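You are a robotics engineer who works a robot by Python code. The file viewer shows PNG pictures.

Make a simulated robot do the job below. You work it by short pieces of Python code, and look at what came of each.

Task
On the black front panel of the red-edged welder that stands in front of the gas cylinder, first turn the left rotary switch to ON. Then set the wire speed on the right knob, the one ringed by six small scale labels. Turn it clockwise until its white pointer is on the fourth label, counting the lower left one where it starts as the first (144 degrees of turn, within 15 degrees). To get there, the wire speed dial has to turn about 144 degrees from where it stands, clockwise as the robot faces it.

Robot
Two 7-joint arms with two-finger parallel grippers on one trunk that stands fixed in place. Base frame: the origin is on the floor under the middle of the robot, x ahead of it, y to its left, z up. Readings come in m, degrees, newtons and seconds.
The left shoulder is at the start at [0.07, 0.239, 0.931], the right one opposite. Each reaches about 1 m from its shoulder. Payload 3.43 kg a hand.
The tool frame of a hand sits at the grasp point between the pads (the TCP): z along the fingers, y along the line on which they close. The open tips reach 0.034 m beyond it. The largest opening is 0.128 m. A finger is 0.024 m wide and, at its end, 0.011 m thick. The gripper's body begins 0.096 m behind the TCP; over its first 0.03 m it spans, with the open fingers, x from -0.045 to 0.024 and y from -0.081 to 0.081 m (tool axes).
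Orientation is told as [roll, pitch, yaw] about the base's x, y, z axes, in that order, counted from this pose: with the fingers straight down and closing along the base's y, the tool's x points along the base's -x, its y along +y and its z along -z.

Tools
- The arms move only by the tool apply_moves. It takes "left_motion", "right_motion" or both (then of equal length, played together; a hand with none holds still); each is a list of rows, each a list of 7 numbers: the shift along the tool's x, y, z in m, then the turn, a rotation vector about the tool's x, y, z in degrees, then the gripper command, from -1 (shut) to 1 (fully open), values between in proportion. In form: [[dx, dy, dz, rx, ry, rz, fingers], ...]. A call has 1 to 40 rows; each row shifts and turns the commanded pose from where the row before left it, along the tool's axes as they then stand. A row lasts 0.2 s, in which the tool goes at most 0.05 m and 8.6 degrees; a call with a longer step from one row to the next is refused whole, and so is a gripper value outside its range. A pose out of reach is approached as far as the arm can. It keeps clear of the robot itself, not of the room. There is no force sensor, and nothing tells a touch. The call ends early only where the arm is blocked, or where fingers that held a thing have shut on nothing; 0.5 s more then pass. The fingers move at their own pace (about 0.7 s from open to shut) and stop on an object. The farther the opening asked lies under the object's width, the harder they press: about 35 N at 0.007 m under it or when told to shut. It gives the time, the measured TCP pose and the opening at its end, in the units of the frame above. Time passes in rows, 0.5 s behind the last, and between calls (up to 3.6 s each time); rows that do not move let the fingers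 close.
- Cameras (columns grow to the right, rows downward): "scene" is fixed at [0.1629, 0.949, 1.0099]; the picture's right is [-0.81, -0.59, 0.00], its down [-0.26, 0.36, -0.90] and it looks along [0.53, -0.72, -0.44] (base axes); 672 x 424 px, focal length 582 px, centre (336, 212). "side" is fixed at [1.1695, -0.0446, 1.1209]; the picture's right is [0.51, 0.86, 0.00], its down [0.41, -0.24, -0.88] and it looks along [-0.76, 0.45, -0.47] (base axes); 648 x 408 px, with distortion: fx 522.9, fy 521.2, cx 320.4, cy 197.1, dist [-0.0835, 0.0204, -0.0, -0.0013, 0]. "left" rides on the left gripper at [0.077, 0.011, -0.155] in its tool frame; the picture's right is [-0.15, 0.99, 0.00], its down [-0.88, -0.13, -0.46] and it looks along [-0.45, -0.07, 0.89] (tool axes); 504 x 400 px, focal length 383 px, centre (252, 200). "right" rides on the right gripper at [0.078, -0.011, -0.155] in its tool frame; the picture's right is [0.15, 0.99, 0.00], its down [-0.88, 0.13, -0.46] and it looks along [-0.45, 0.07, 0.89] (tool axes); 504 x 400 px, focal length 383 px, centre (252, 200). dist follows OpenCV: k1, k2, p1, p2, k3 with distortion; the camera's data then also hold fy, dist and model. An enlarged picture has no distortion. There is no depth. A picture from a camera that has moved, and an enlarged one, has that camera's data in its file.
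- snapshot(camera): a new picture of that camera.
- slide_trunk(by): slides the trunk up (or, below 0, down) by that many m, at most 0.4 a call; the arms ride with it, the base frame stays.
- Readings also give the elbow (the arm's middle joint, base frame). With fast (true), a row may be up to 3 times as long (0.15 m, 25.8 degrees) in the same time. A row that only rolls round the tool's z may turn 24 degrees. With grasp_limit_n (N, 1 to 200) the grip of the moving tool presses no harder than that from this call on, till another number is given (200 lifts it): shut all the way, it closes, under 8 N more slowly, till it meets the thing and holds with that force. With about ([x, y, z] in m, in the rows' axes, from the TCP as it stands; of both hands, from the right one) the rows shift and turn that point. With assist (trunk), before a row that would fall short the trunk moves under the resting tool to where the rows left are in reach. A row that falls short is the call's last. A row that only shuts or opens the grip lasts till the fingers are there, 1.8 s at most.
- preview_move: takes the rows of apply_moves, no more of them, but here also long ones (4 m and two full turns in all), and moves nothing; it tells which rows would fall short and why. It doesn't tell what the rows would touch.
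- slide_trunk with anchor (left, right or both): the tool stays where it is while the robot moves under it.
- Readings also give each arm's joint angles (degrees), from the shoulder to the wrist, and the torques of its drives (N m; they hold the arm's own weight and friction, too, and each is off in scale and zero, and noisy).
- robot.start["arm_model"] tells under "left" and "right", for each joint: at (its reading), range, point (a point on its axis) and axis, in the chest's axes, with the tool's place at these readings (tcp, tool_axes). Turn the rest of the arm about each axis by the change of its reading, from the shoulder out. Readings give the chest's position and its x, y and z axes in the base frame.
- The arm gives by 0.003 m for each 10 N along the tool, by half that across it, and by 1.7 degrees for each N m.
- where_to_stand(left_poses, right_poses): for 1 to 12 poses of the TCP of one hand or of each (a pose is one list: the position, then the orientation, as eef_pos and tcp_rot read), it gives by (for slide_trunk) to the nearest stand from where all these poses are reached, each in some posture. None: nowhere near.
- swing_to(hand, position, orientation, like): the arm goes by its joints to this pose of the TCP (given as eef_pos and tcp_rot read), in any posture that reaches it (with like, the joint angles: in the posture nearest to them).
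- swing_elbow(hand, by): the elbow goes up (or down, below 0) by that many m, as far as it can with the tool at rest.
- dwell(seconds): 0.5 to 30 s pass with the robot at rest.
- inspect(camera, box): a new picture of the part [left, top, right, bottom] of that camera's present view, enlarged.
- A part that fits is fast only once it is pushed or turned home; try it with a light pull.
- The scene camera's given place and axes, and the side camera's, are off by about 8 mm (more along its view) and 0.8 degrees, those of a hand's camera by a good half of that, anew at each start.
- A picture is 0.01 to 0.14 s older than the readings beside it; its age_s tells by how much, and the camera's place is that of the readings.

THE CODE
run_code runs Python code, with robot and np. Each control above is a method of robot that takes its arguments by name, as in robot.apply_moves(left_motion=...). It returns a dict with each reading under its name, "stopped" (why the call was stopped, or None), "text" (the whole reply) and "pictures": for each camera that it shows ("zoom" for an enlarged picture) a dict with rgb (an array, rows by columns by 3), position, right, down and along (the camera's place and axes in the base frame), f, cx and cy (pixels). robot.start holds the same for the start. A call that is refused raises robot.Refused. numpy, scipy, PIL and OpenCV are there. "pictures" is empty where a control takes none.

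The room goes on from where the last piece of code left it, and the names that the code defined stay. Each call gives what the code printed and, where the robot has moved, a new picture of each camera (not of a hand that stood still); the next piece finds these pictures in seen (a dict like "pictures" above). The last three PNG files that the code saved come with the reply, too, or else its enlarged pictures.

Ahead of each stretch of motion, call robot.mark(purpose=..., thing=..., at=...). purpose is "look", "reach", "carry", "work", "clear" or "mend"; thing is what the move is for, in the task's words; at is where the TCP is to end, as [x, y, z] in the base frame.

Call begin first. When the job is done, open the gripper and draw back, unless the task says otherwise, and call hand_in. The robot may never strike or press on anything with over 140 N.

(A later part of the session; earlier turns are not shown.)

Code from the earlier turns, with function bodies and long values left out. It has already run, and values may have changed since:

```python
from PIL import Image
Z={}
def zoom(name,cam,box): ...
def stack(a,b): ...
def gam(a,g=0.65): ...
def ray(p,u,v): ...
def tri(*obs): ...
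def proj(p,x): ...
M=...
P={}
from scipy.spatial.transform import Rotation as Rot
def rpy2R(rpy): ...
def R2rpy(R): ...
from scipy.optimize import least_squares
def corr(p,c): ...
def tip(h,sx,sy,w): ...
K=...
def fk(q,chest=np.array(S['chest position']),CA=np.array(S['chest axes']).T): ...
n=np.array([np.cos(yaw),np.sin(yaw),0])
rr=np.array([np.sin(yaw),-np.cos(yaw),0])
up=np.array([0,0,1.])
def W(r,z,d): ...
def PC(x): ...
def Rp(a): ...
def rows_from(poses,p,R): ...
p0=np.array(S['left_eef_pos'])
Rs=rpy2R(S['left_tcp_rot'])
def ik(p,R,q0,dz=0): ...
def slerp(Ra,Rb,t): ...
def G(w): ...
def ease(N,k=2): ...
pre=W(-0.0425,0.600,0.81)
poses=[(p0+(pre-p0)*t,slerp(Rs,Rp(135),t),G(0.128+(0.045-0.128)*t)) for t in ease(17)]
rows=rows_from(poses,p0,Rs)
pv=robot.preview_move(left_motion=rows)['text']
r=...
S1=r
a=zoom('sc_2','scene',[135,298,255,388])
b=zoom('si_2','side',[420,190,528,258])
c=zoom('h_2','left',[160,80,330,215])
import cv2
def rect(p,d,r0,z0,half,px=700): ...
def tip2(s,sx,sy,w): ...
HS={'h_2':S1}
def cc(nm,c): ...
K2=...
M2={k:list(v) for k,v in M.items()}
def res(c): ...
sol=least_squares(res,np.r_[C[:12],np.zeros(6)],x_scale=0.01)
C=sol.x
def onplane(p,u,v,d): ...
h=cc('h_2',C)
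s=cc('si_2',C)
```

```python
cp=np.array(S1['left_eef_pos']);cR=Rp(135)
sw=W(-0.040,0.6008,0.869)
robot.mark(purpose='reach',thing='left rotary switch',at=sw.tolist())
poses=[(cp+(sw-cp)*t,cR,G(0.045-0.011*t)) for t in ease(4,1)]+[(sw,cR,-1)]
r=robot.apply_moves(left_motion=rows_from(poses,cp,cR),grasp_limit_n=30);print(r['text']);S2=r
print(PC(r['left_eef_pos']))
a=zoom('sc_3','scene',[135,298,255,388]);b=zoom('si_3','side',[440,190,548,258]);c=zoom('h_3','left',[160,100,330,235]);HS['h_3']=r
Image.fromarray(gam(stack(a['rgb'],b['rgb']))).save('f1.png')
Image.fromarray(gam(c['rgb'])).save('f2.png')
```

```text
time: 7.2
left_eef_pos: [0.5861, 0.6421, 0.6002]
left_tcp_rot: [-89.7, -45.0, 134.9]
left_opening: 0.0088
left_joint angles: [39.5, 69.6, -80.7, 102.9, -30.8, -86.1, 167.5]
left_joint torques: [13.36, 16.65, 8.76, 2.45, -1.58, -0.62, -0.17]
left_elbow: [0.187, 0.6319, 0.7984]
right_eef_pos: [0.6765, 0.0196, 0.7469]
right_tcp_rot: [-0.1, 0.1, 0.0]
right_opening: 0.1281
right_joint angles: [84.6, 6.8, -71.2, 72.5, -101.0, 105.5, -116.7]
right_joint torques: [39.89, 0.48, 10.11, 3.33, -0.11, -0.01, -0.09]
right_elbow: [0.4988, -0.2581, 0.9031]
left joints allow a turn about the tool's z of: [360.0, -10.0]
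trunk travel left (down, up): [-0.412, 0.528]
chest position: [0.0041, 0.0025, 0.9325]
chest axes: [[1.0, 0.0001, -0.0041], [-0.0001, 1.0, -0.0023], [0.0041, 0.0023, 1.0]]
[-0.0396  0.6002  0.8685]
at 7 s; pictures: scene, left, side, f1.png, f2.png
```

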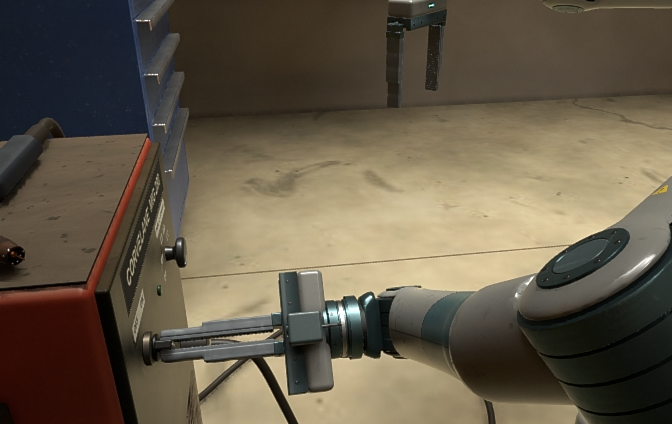

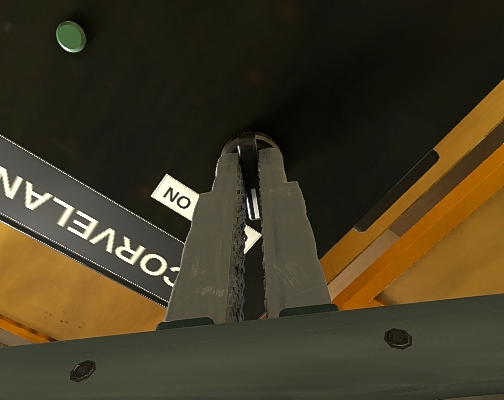

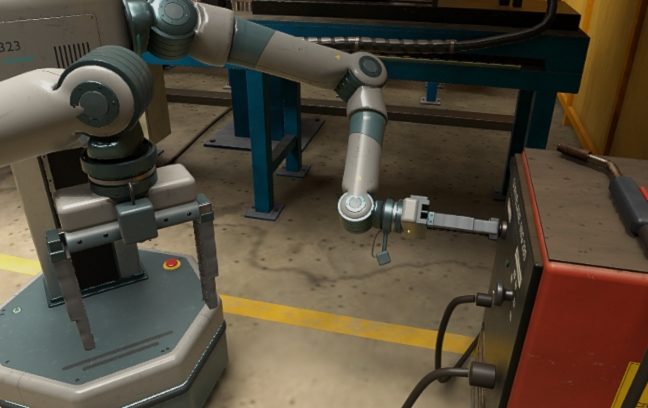

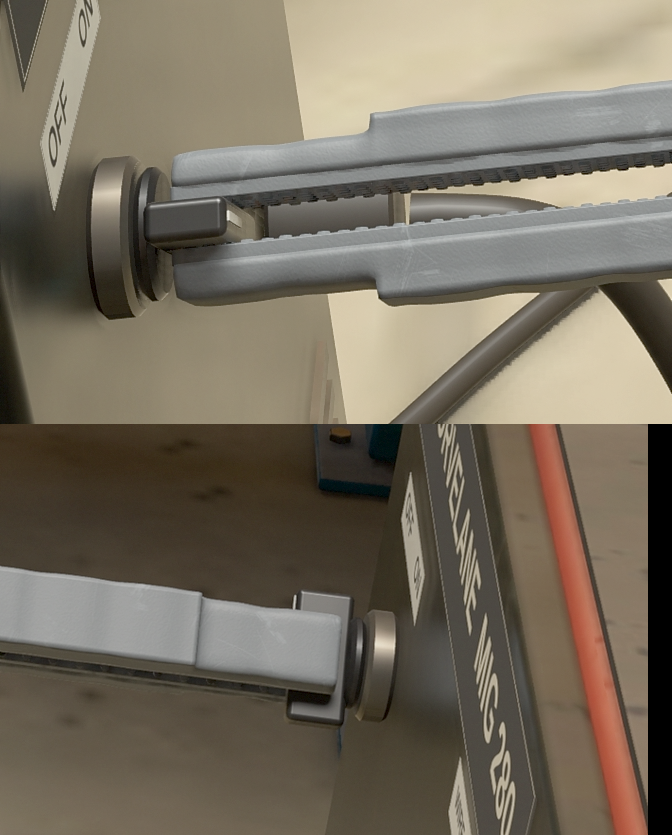

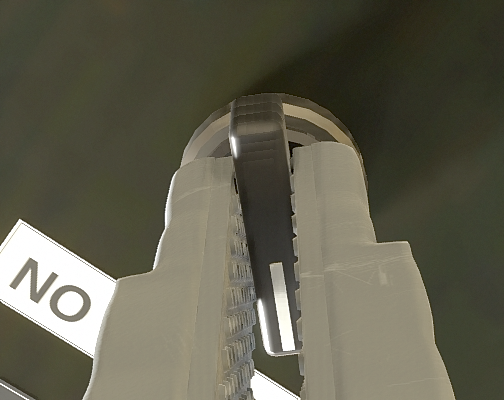

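```python
robot.mark(purpose='work',thing='left rotary switch',at=sw.tolist())
poses=[(sw,Rp(135+90*t),-1) for t in ease(10,2)]
rows=rows_from(poses,sw,Rp(135));print(np.array(rows)[:,5])
r=robot.apply_moves(left_motion=rows);print(r['text']);S3=r
print(PC(r['left_eef_pos']),Rot.from_matrix(Rp(225).T@rpy2R(r['left_tcp_rot'])).as_rotvec(degrees=True))
a=zoom('sc_4','scene',[115,275,255,388]);b=zoom('si_4','side',[440,190,568,278]);c=zoom('h_4','left',[160,100,330,235]);HS['h_4']=r
Image.fromarray(gam(stack(a['rgb'],b['rgb']))).save('f1.png')
Image.fromarray(gam(c['rgb'])).save('f2.png')
```

```text
[ 3.75  7.5  11.25 11.25 11.25 11.25 11.25 11.25  7.5   3.75]
time: 9.7
left_eef_pos: [0.586, 0.6432, 0.5995]
left_tcp_rot: [90.0, -45.1, -44.9]
left_opening: 0.0088
left_joint angles: [51.5, 69.8, -96.5, 102.9, -28.1, -88.7, 82.2]
left_joint torques: [13.23, 11.27, 7.71, 2.82, -1.58, -0.44, -0.39]
left_elbow: [0.2068, 0.6307, 0.8161]
right_eef_pos: [0.6764, 0.0195, 0.747]
right_tcp_rot: [-0.1, 0.1, 0.0]
right_opening: 0.1281
right_joint angles: [84.6, 6.9, -71.2, 72.6, -101.0, 105.5, -116.7]
right_joint torques: [39.99, 0.12, 10.27, 3.1, -0.17, 0.07, -0.1]
right_elbow: [0.4988, -0.2581, 0.9031]
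left joints allow a turn about the tool's z of: [270.0, -100.0]
trunk travel left (down, up): [-0.412, 0.528]
chest position: [0.0041, 0.0027, 0.9324]
chest axes: [[1.0, 0.0001, -0.0041], [-0.0001, 1.0, -0.0025], [0.0041, 0.0025, 1.0]]
[-0.0404  0.5995  0.8692] [-0.0708  0.0706 -0.1   ]
at 10 s; pictures: scene, left, side, f1.png, f2.png
```

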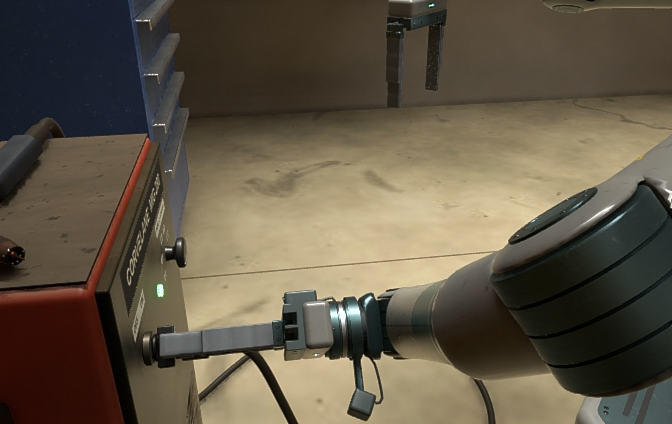

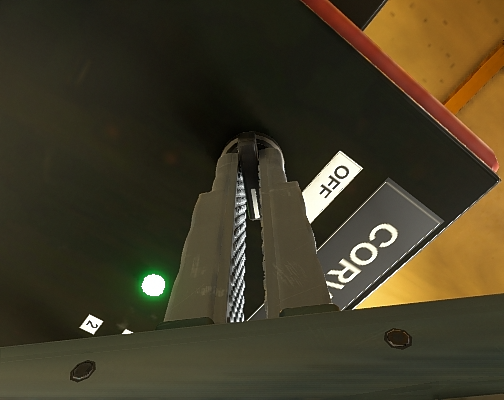

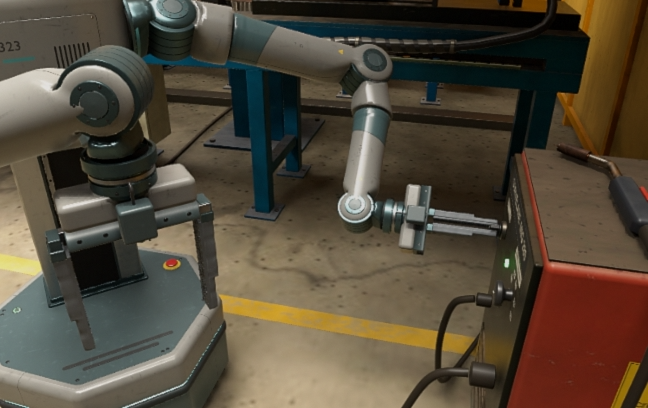

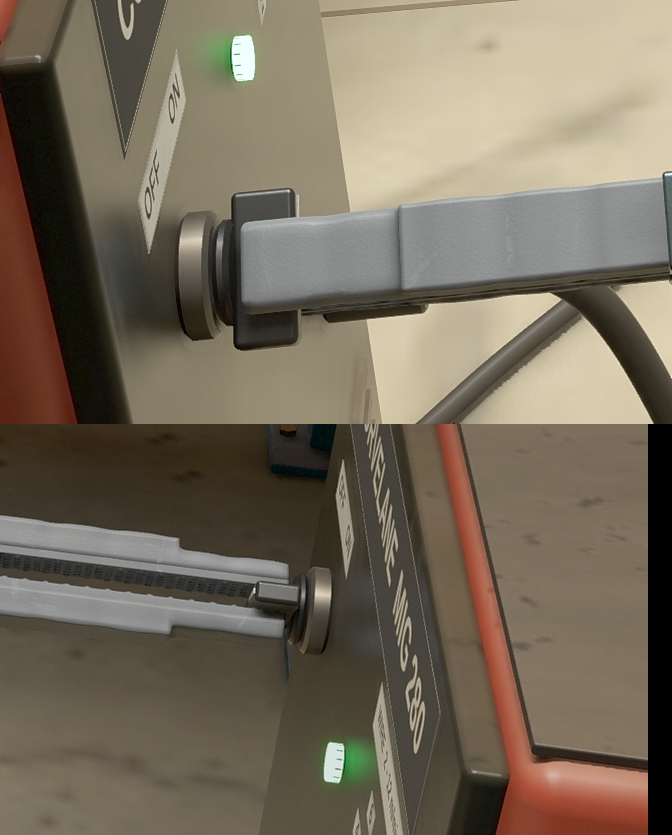

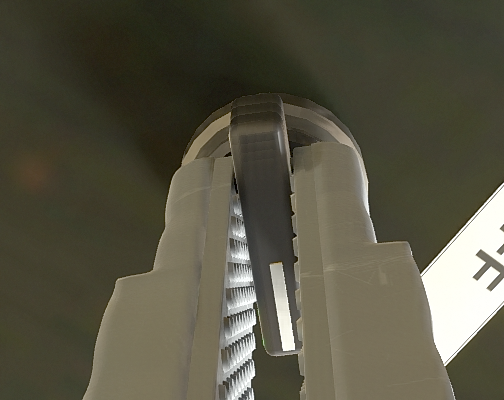

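```python
cR=Rp(225)
back=W(-0.040,0.6008,0.834)
robot.mark(purpose='clear',thing='left rotary switch',at=back.tolist())
poses=[(sw,cR,G(0.04))]+[(sw+(back-sw)*t,cR,G(0.04+0.02*t)) for t in (0.4,1.0)]
r=robot.apply_moves(left_motion=rows_from(poses,sw,cR));print(r['stopped'],PC(r['left_eef_pos']),r['left_opening'])
if r['stopped'] is None and PC(r['left_eef_pos'])[2]<0.84:
    pk=W(0.1605,0.6008,0.834)
    robot.mark(purpose='reach',thing='wire speed knob',at=W(0.1605,0.6008,0.878).tolist())
    poses=[(back+(pk-back)*t,cR,G(0.06+0.012*min(1,t*3))) for t in ease(7,2)]
    r=robot.apply_moves(left_motion=rows_from(poses,back,cR));print(r['text']);S4=r
    print(PC(r['left_eef_pos']))
    a=zoom('sc_5','scene',[135,205,255,295]);b=zoom('si_5','side',[430,250,558,338]);c=zoom('h_5','left',[150,70,350,230]);HS['h_5']=r
    Image.fromarray(gam(stack(a['rgb'],b['rgb']))).save('f1.png')
    Image.fromarray(gam(c['rgb'])).resize((1008,800),Image.LANCZOS).save('f2.png')
    Image.fromarray(gam(rect(cc('h_5',C),0.8935,0.1605,0.6008,0.05))).save('f3.png')
```

```text
None [-0.0393  0.6004  0.8328] 0.0598
time: 12.9
left_eef_pos: [0.7025, 0.4741, 0.5989]
left_tcp_rot: [90.1, -44.9, -44.9]
left_opening: 0.0718
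left_joint angles: [57.0, 47.0, -93.6, 94.4, -22.8, -98.3, 70.2]
left_joint torques: [20.75, 6.96, 7.83, 1.88, -0.98, -0.34, -0.2]
left_elbow: [0.3354, 0.53, 0.7573]
right_eef_pos: [0.6764, 0.0193, 0.747]
right_tcp_rot: [-0.1, 0.1, 0.0]
right_opening: 0.1281
right_joint angles: [84.7, 6.8, -71.2, 72.6, -101.0, 105.6, -116.6]
right_joint torques: [39.46, -0.06, 9.88, 2.95, -0.17, 0.01, -0.12]
right_elbow: [0.4962, -0.2581, 0.902]
left joints allow a turn about the tool's z of: [270.0, -160.0]
trunk travel left (down, up): [-0.412, 0.528]
chest position: [0.0043, 0.0012, 0.9292]
chest axes: [[1.0, 0.0001, -0.0046], [-0.0001, 1.0, -0.0014], [0.0046, 0.0014, 1.0]]
[0.1615 0.5989 0.832 ]
at 13 s; pictures: scene, left, side, f1.png, f2.png, f3.png
```

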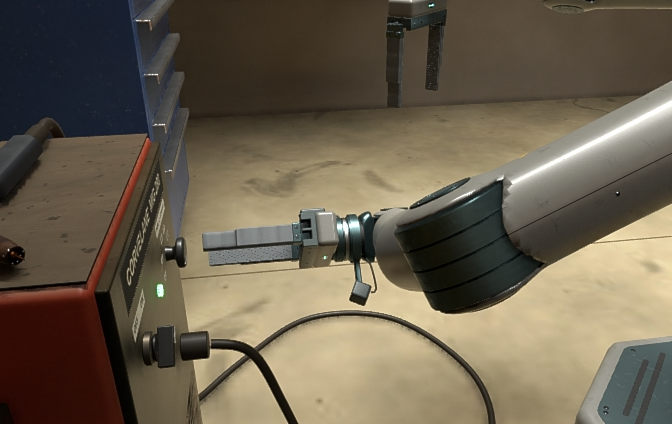

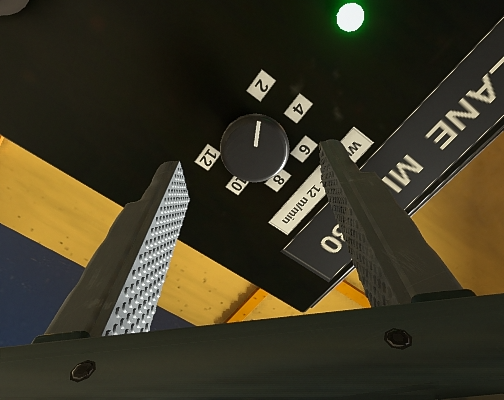

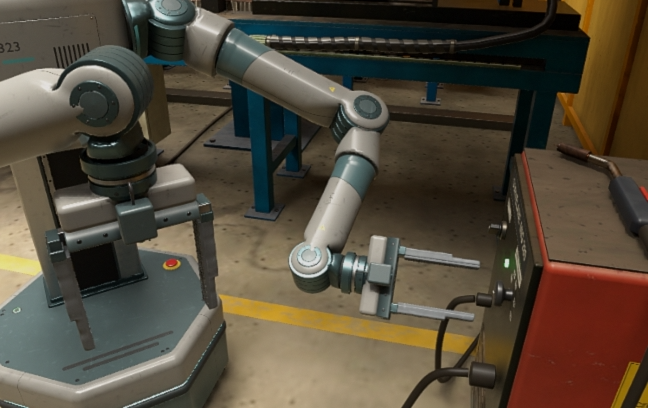

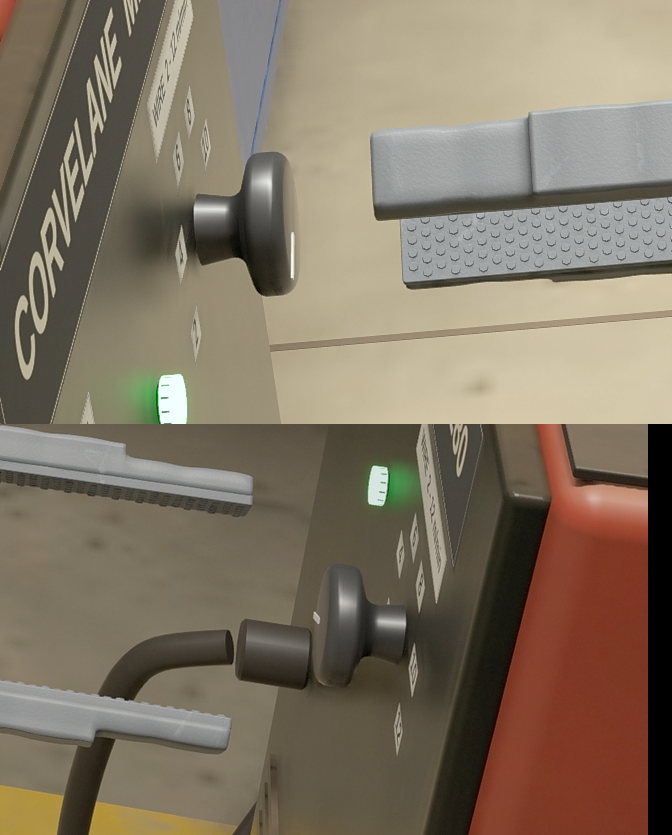

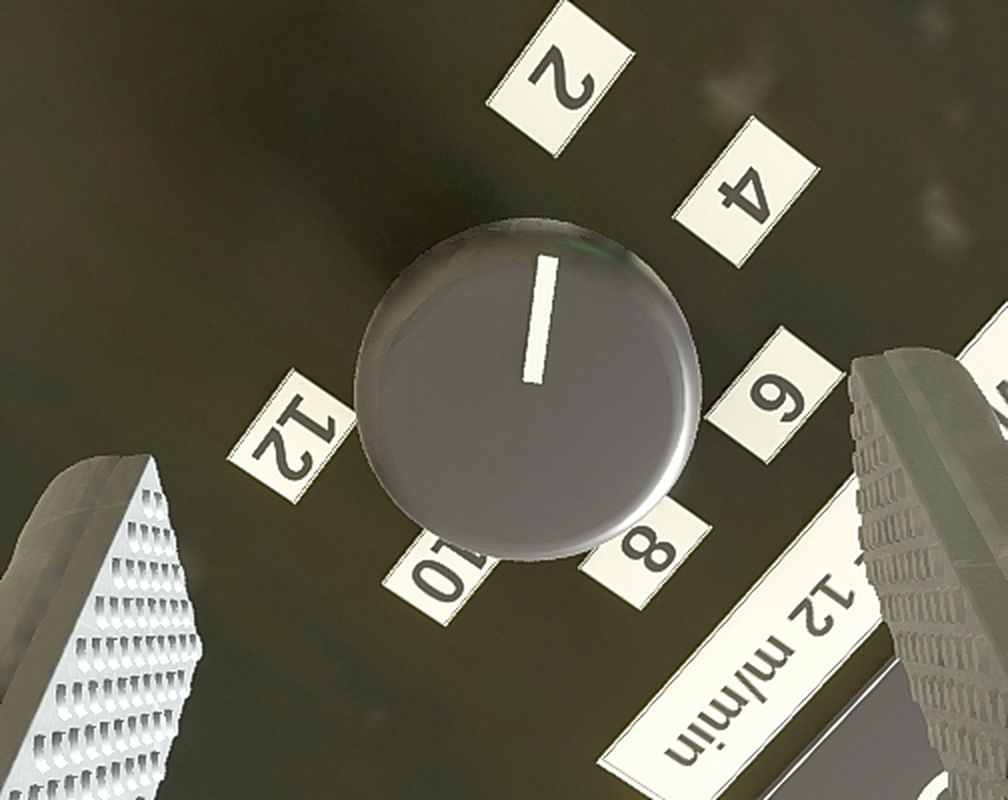

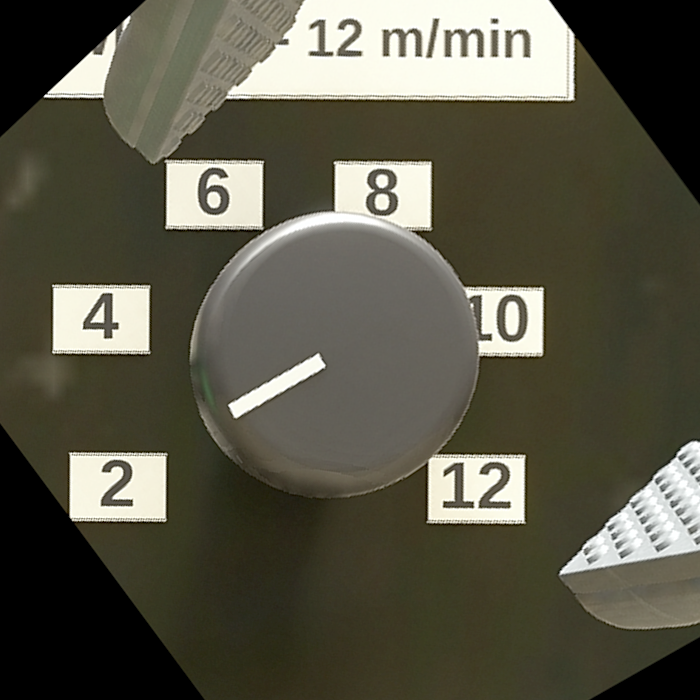

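```python
cp=np.array(S4['left_eef_pos'])
kn=W(0.1597,0.6008,0.877)
robot.mark(purpose='reach',thing='wire speed knob',at=kn.tolist())
poses=[(cp+(kn-cp)*t,cR,G(0.072-0.01*t)) for t in ease(3,1)]+[(kn,cR,-1)]
rows=rows_from(poses,cp,cR)
turn=rows_from([(kn,Rp(225+144*t),-1) for t in ease(13,2)],kn,cR)
print(robot.preview_move(left_motion=rows+turn)['text'])
r=robot.apply_moves(left_motion=rows,grasp_limit_n=30);print(r['text']);S5=r
print(PC(r['left_eef_pos']))
a=zoom('sc_6','scene',[135,205,255,295]);b=zoom('si_6','side',[430,250,558,338]);c=zoom('h_6','left',[150,90,350,250]);HS['h_6']=r
Image.fromarray(gam(stack(a['rgb'],b['rgb']))).save('f1.png')
Image.fromarray(gam(rect(cc('h_6',C),0.8935,*PC(r['left_eef_pos'])[:2],0.05))).save('f3.png')
```

```text
every row is in reach
time: 14.8
left_eef_pos: [0.7323, 0.5074, 0.6012]
left_tcp_rot: [89.9, -44.9, -45.0]
left_opening: 0.0414
left_joint angles: [58.6, 47.3, -93.5, 87.7, -21.6, -91.1, 71.7]
left_joint torques: [23.15, 9.53, 8.76, 0.14, -1.66, -1.33, -0.08]
left_elbow: [0.3384, 0.5329, 0.7675]
right_eef_pos: [0.6766, 0.0193, 0.7469]
right_tcp_rot: [-0.1, 0.1, 0.0]
right_opening: 0.1281
right_joint angles: [84.6, 6.8, -71.2, 72.7, -101.0, 105.5, -116.5]
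right_joint torques: [40.42, -0.14, 10.1, 3.04, -0.22, -0.01, -0.11]
right_elbow: [0.4972, -0.2606, 0.9014]
left joints allow a turn about the tool's z of: [270.0, -170.0]
trunk travel left (down, up): [-0.412, 0.528]
chest position: [0.0046, 0.0008, 0.9328]
chest axes: [[1.0, -0.0002, -0.0051], [0.0002, 1.0, -0.0016], [0.0051, 0.0016, 1.0]]
[0.159  0.6012 0.8766]
at 15 s; pictures: scene, left, side, f1.png, f3.png
```

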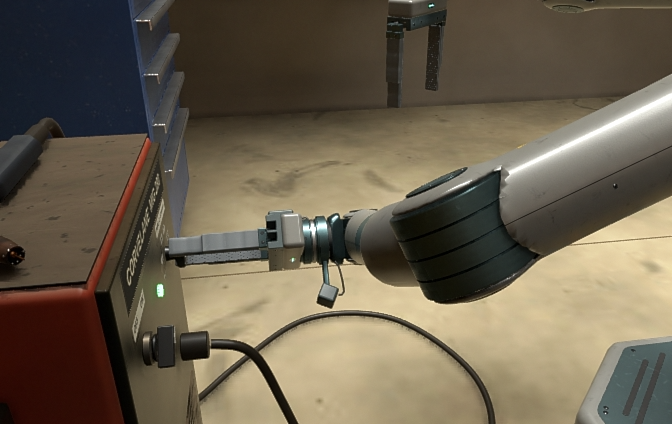

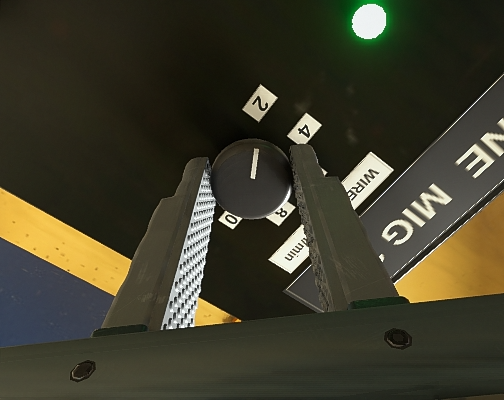

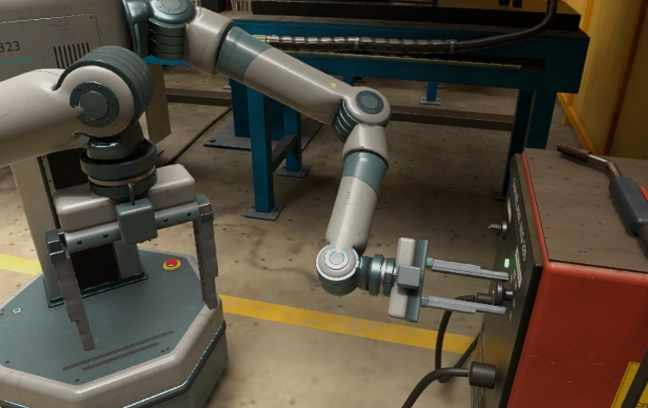

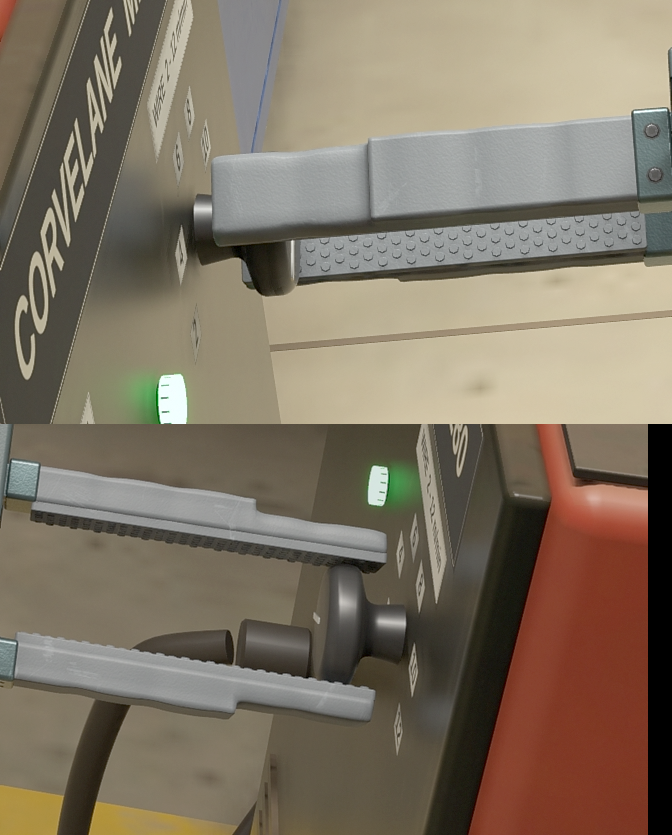

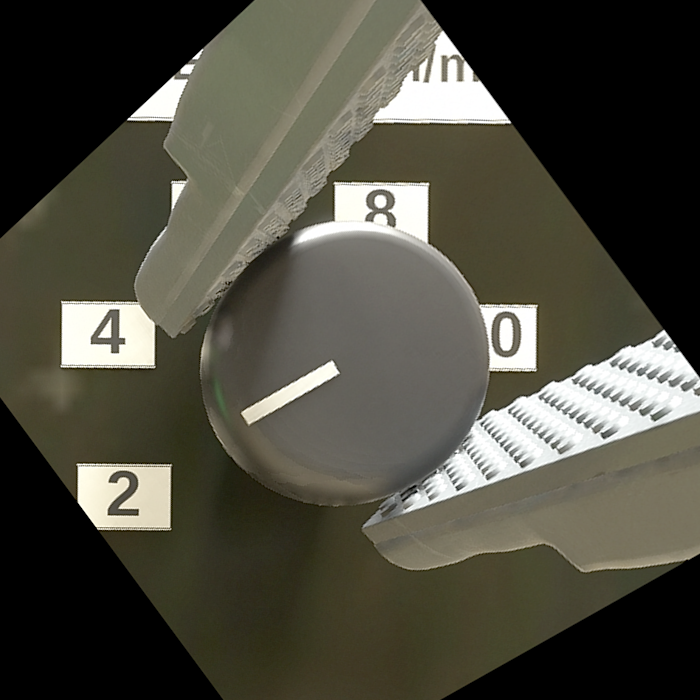

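```python
def ptr_angle(nm,d=0.8935,c=None,rad=0.0185):
    c=PC(HS[nm]['left_eef_pos'])[:2] if c is None else c
    im=rect(cc(nm,C),d,c[0],c[1],0.05);g=im.mean(2)
    yy,xx=np.mgrid[:700,:700];m=((xx-350)**2+(yy-350)**2<(rad/0.05*350*1.1)**2)&(g>140)
    nl,lab,st,ce=cv2.connectedComponentsWithStats(m.astype('u1'))
    i=min([i for i in range(1,nl) if st[i,4]>300],key=lambda i:np.hypot(*(ce[i]-350)))
    pts=np.c_[xx[lab==i],yy[lab==i]].astype(float);v=np.linalg.svd(pts-pts.mean(0),full_matrices=False)[2][0]
    if v@(pts.mean(0)-350)<0:v=-v
    return np.degrees(np.arctan2(v[0],-v[1]))
print('before',ptr_angle('h_5',c=(0.1594,0.601)),ptr_angle('h_6'))
robot.mark(purpose='work',thing='wire speed knob',at=kn.tolist())
r=robot.apply_moves(left_motion=turn);print(r['text']);S6=r
print(PC(r['left_eef_pos']),Rot.from_matrix(Rp(369).T@rpy2R(r['left_tcp_rot'])).as_rotvec(degrees=True))
c=zoom('h_7','left',[150,70,350,230]);HS['h_7']=r
Image.fromarray(gam(rect(cc('h_7',C),0.8935,*PC(r['left_eef_pos'])[:2],0.06))).save('f3.png')
print('after',ptr_angle('h_7'))
```

```text
before -119.6655658867409 -119.47162755172211
time: 18.0
left_eef_pos: [0.7332, 0.5067, 0.6005]
left_tcp_rot: [-86.7, 80.6, 138.4]
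left_opening: 0.0414
left_joint angles: [75.9, 43.5, -121.9, 87.9, -6.9, -95.2, -57.6]
left_joint torques: [27.76, 6.25, 9.0, -2.82, -2.0, -2.07, -0.13]
left_elbow: [0.3855, 0.5139, 0.8348]
right_eef_pos: [0.6754, 0.0191, 0.7468]
right_tcp_rot: [-0.1, 0.1, 0.0]
right_opening: 0.1281
right_joint angles: [84.7, 6.8, -71.2, 72.7, -100.9, 105.6, -116.5]
right_joint torques: [40.49, 0.32, 9.85, 3.5, -0.19, 0.13, -0.07]
right_elbow: [0.4972, -0.2606, 0.9014]
left joints allow a turn about the tool's z of: [130.0, -310.0]
trunk travel left (down, up): [-0.412, 0.528]
chest position: [0.0059, 0.0028, 0.9303]
chest axes: [[1.0, 0.0002, -0.0055], [-0.0002, 1.0, -0.0017], [0.0055, 0.0017, 1.0]]
[0.1602 0.6005 0.8767] [ 0.0563 -0.5548  0.384 ]
Traceback (most recent call last):
  File "code14", line 17, in <module>
    print('after',ptr_angle('h_7'))
                  ~~~~~~~~~^^^^^^^
  File "code14", line 7, in ptr_angle
    i=min([i for i in range(1,nl) if st[i,4]>300],key=lambda i:np.hypot(*(ce[i]-350)))
ValueError: min() iterable argument is empty
at 18 s; pictures: scene, left, side, f3.png
```

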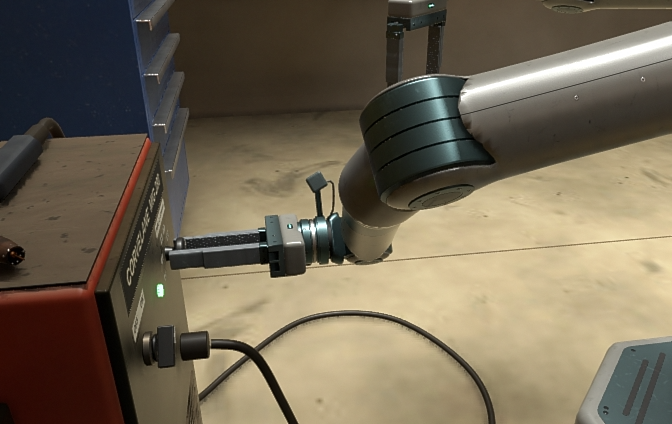

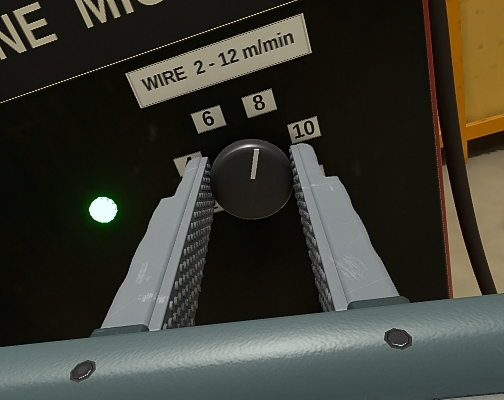

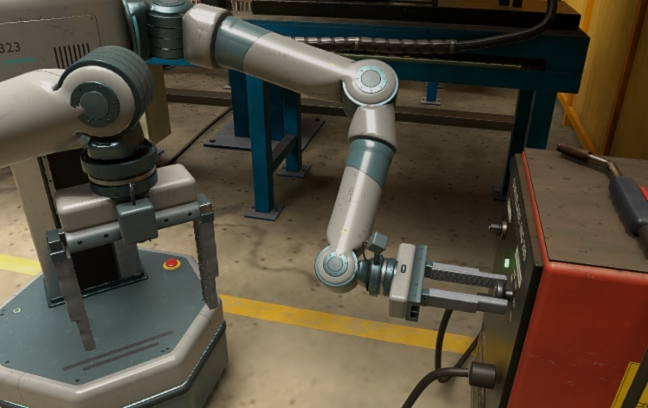

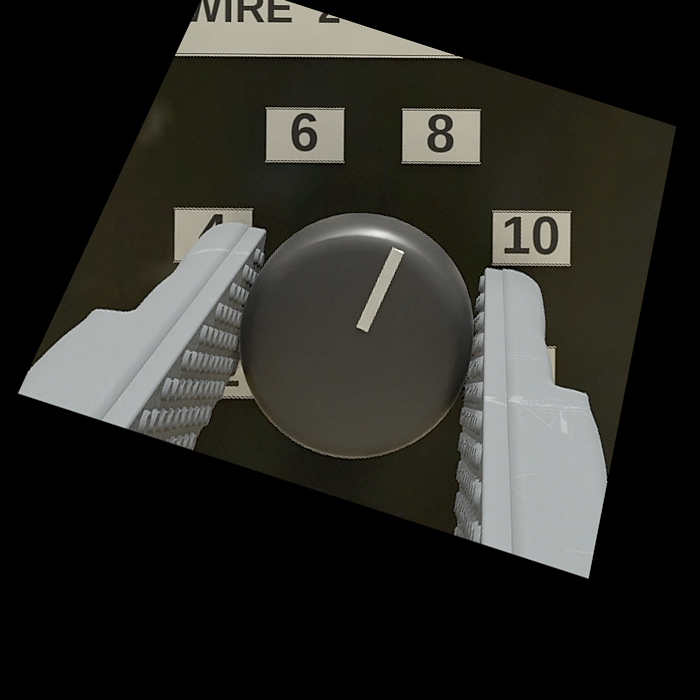

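```python
cR=Rp(369);end=W(0.1597,0.6008,0.777)
robot.mark(purpose='clear',thing='wire speed knob',at=end.tolist())
poses=[(kn,cR,G(0.07))]+[(kn+(end-kn)*t,cR,G(0.07+0.058*t)) for t in ease(5,1)]
rows=rows_from(poses,kn,cR)
for x in rows: x[6]=min(1.0,x[6])
pv=robot.preview_move(left_motion=rows)['text'];print(pv)
if 'every row is in reach' in pv:
    r=robot.apply_moves(left_motion=rows);print(r['text']);S7=r
    c=zoom('h_8','left',[170,40,330,167]);HS['h_8']=r
    Z['h_9']=robot.snapshot(camera='left')['pictures']['left'];HS['h_9']=r
    im=rect(cc('h_8',C),0.8935,0.160,0.601,0.05)
    Image.fromarray(gam(im)).save('f3.png')
    g=im.mean(2);yy,xx=np.mgrid[:700,:700];m=((xx-360)**2+(yy-330)**2<105**2)&(g>100)
    nl,lab,st,ce=cv2.connectedComponentsWithStats(m.astype('u1'))
    if nl>1:
        i=1+st[1:,4].argmax();pts=np.c_[xx[lab==i],yy[lab==i]].astype(float);v=np.linalg.svd(pts-pts.mean(0),full_matrices=False)[2][0]
        print('pointer',np.degrees(np.arctan(v[0]/-v[1])))
    a=zoom('sc_7','scene',[115,275,255,388]);b=zoom('si_7','side',[440,190,568,278])
    Image.fromarray(gam(stack(a['rgb'],b['rgb']))).save('f1.png')
```

```text
every row is in reach
time: 20.0
left_eef_pos: [0.6611, 0.4373, 0.603]
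left_tcp_rot: [-89.1, 80.9, 135.6]
left_opening: 0.1277
left_joint angles: [73.5, 42.8, -121.2, 103.0, -9.0, -111.6, -58.9]
left_joint torques: [21.0, 3.08, 7.09, 0.86, -0.96, -0.57, -0.16]
left_elbow: [0.3838, 0.5107, 0.8219]
right_eef_pos: [0.6752, 0.0188, 0.747]
right_tcp_rot: [-0.1, 0.1, 0.0]
right_opening: 0.1281
right_joint angles: [84.7, 6.8, -71.2, 72.6, -101.0, 105.6, -116.6]
right_joint torques: [39.82, -0.06, 10.02, 4.05, -0.16, 0.05, -0.08]
right_elbow: [0.4963, -0.2576, 0.9037]
left joints allow a turn about the tool's z of: [130.0, -300.0]
trunk travel left (down, up): [-0.412, 0.528]
chest position: [0.0039, 0.0022, 0.9313]
chest axes: [[1.0, 0.0, -0.0046], [0.0, 1.0, -0.0013], [0.0046, 0.0013, 1.0]]
pointer 24.6881071977766
at 20 s; pictures: scene, left, side, f3.png, f1.png
```

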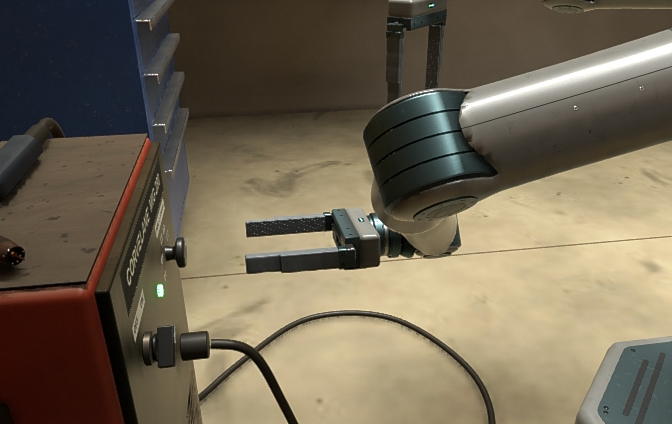

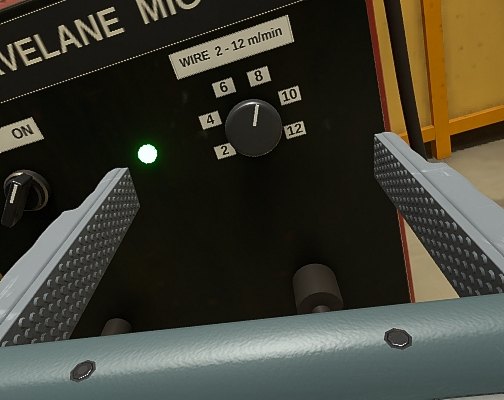

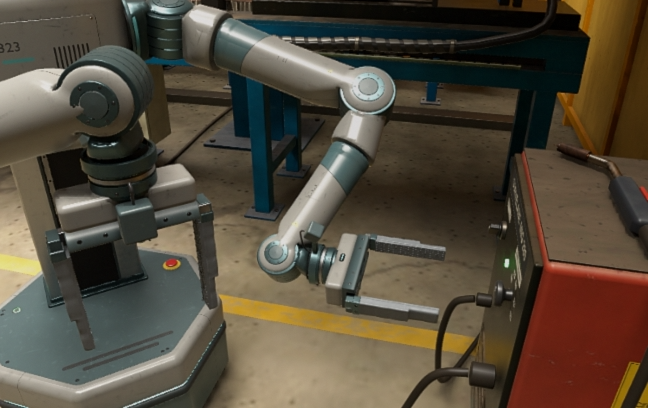

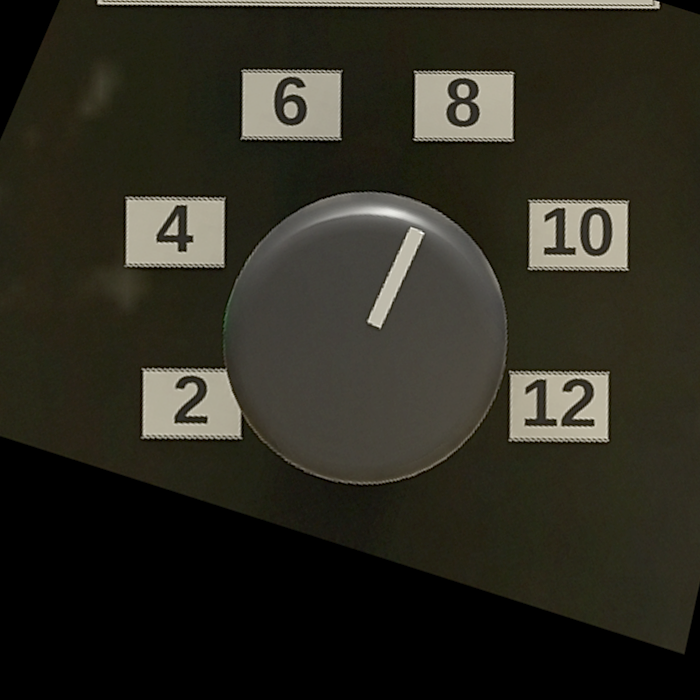

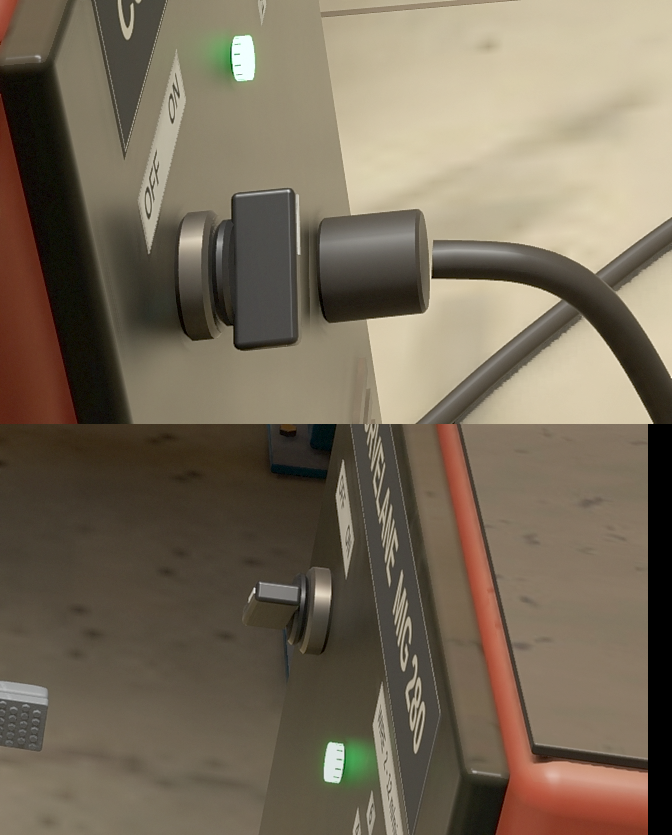

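Request:
hand_in()

```text
Handed in.
```

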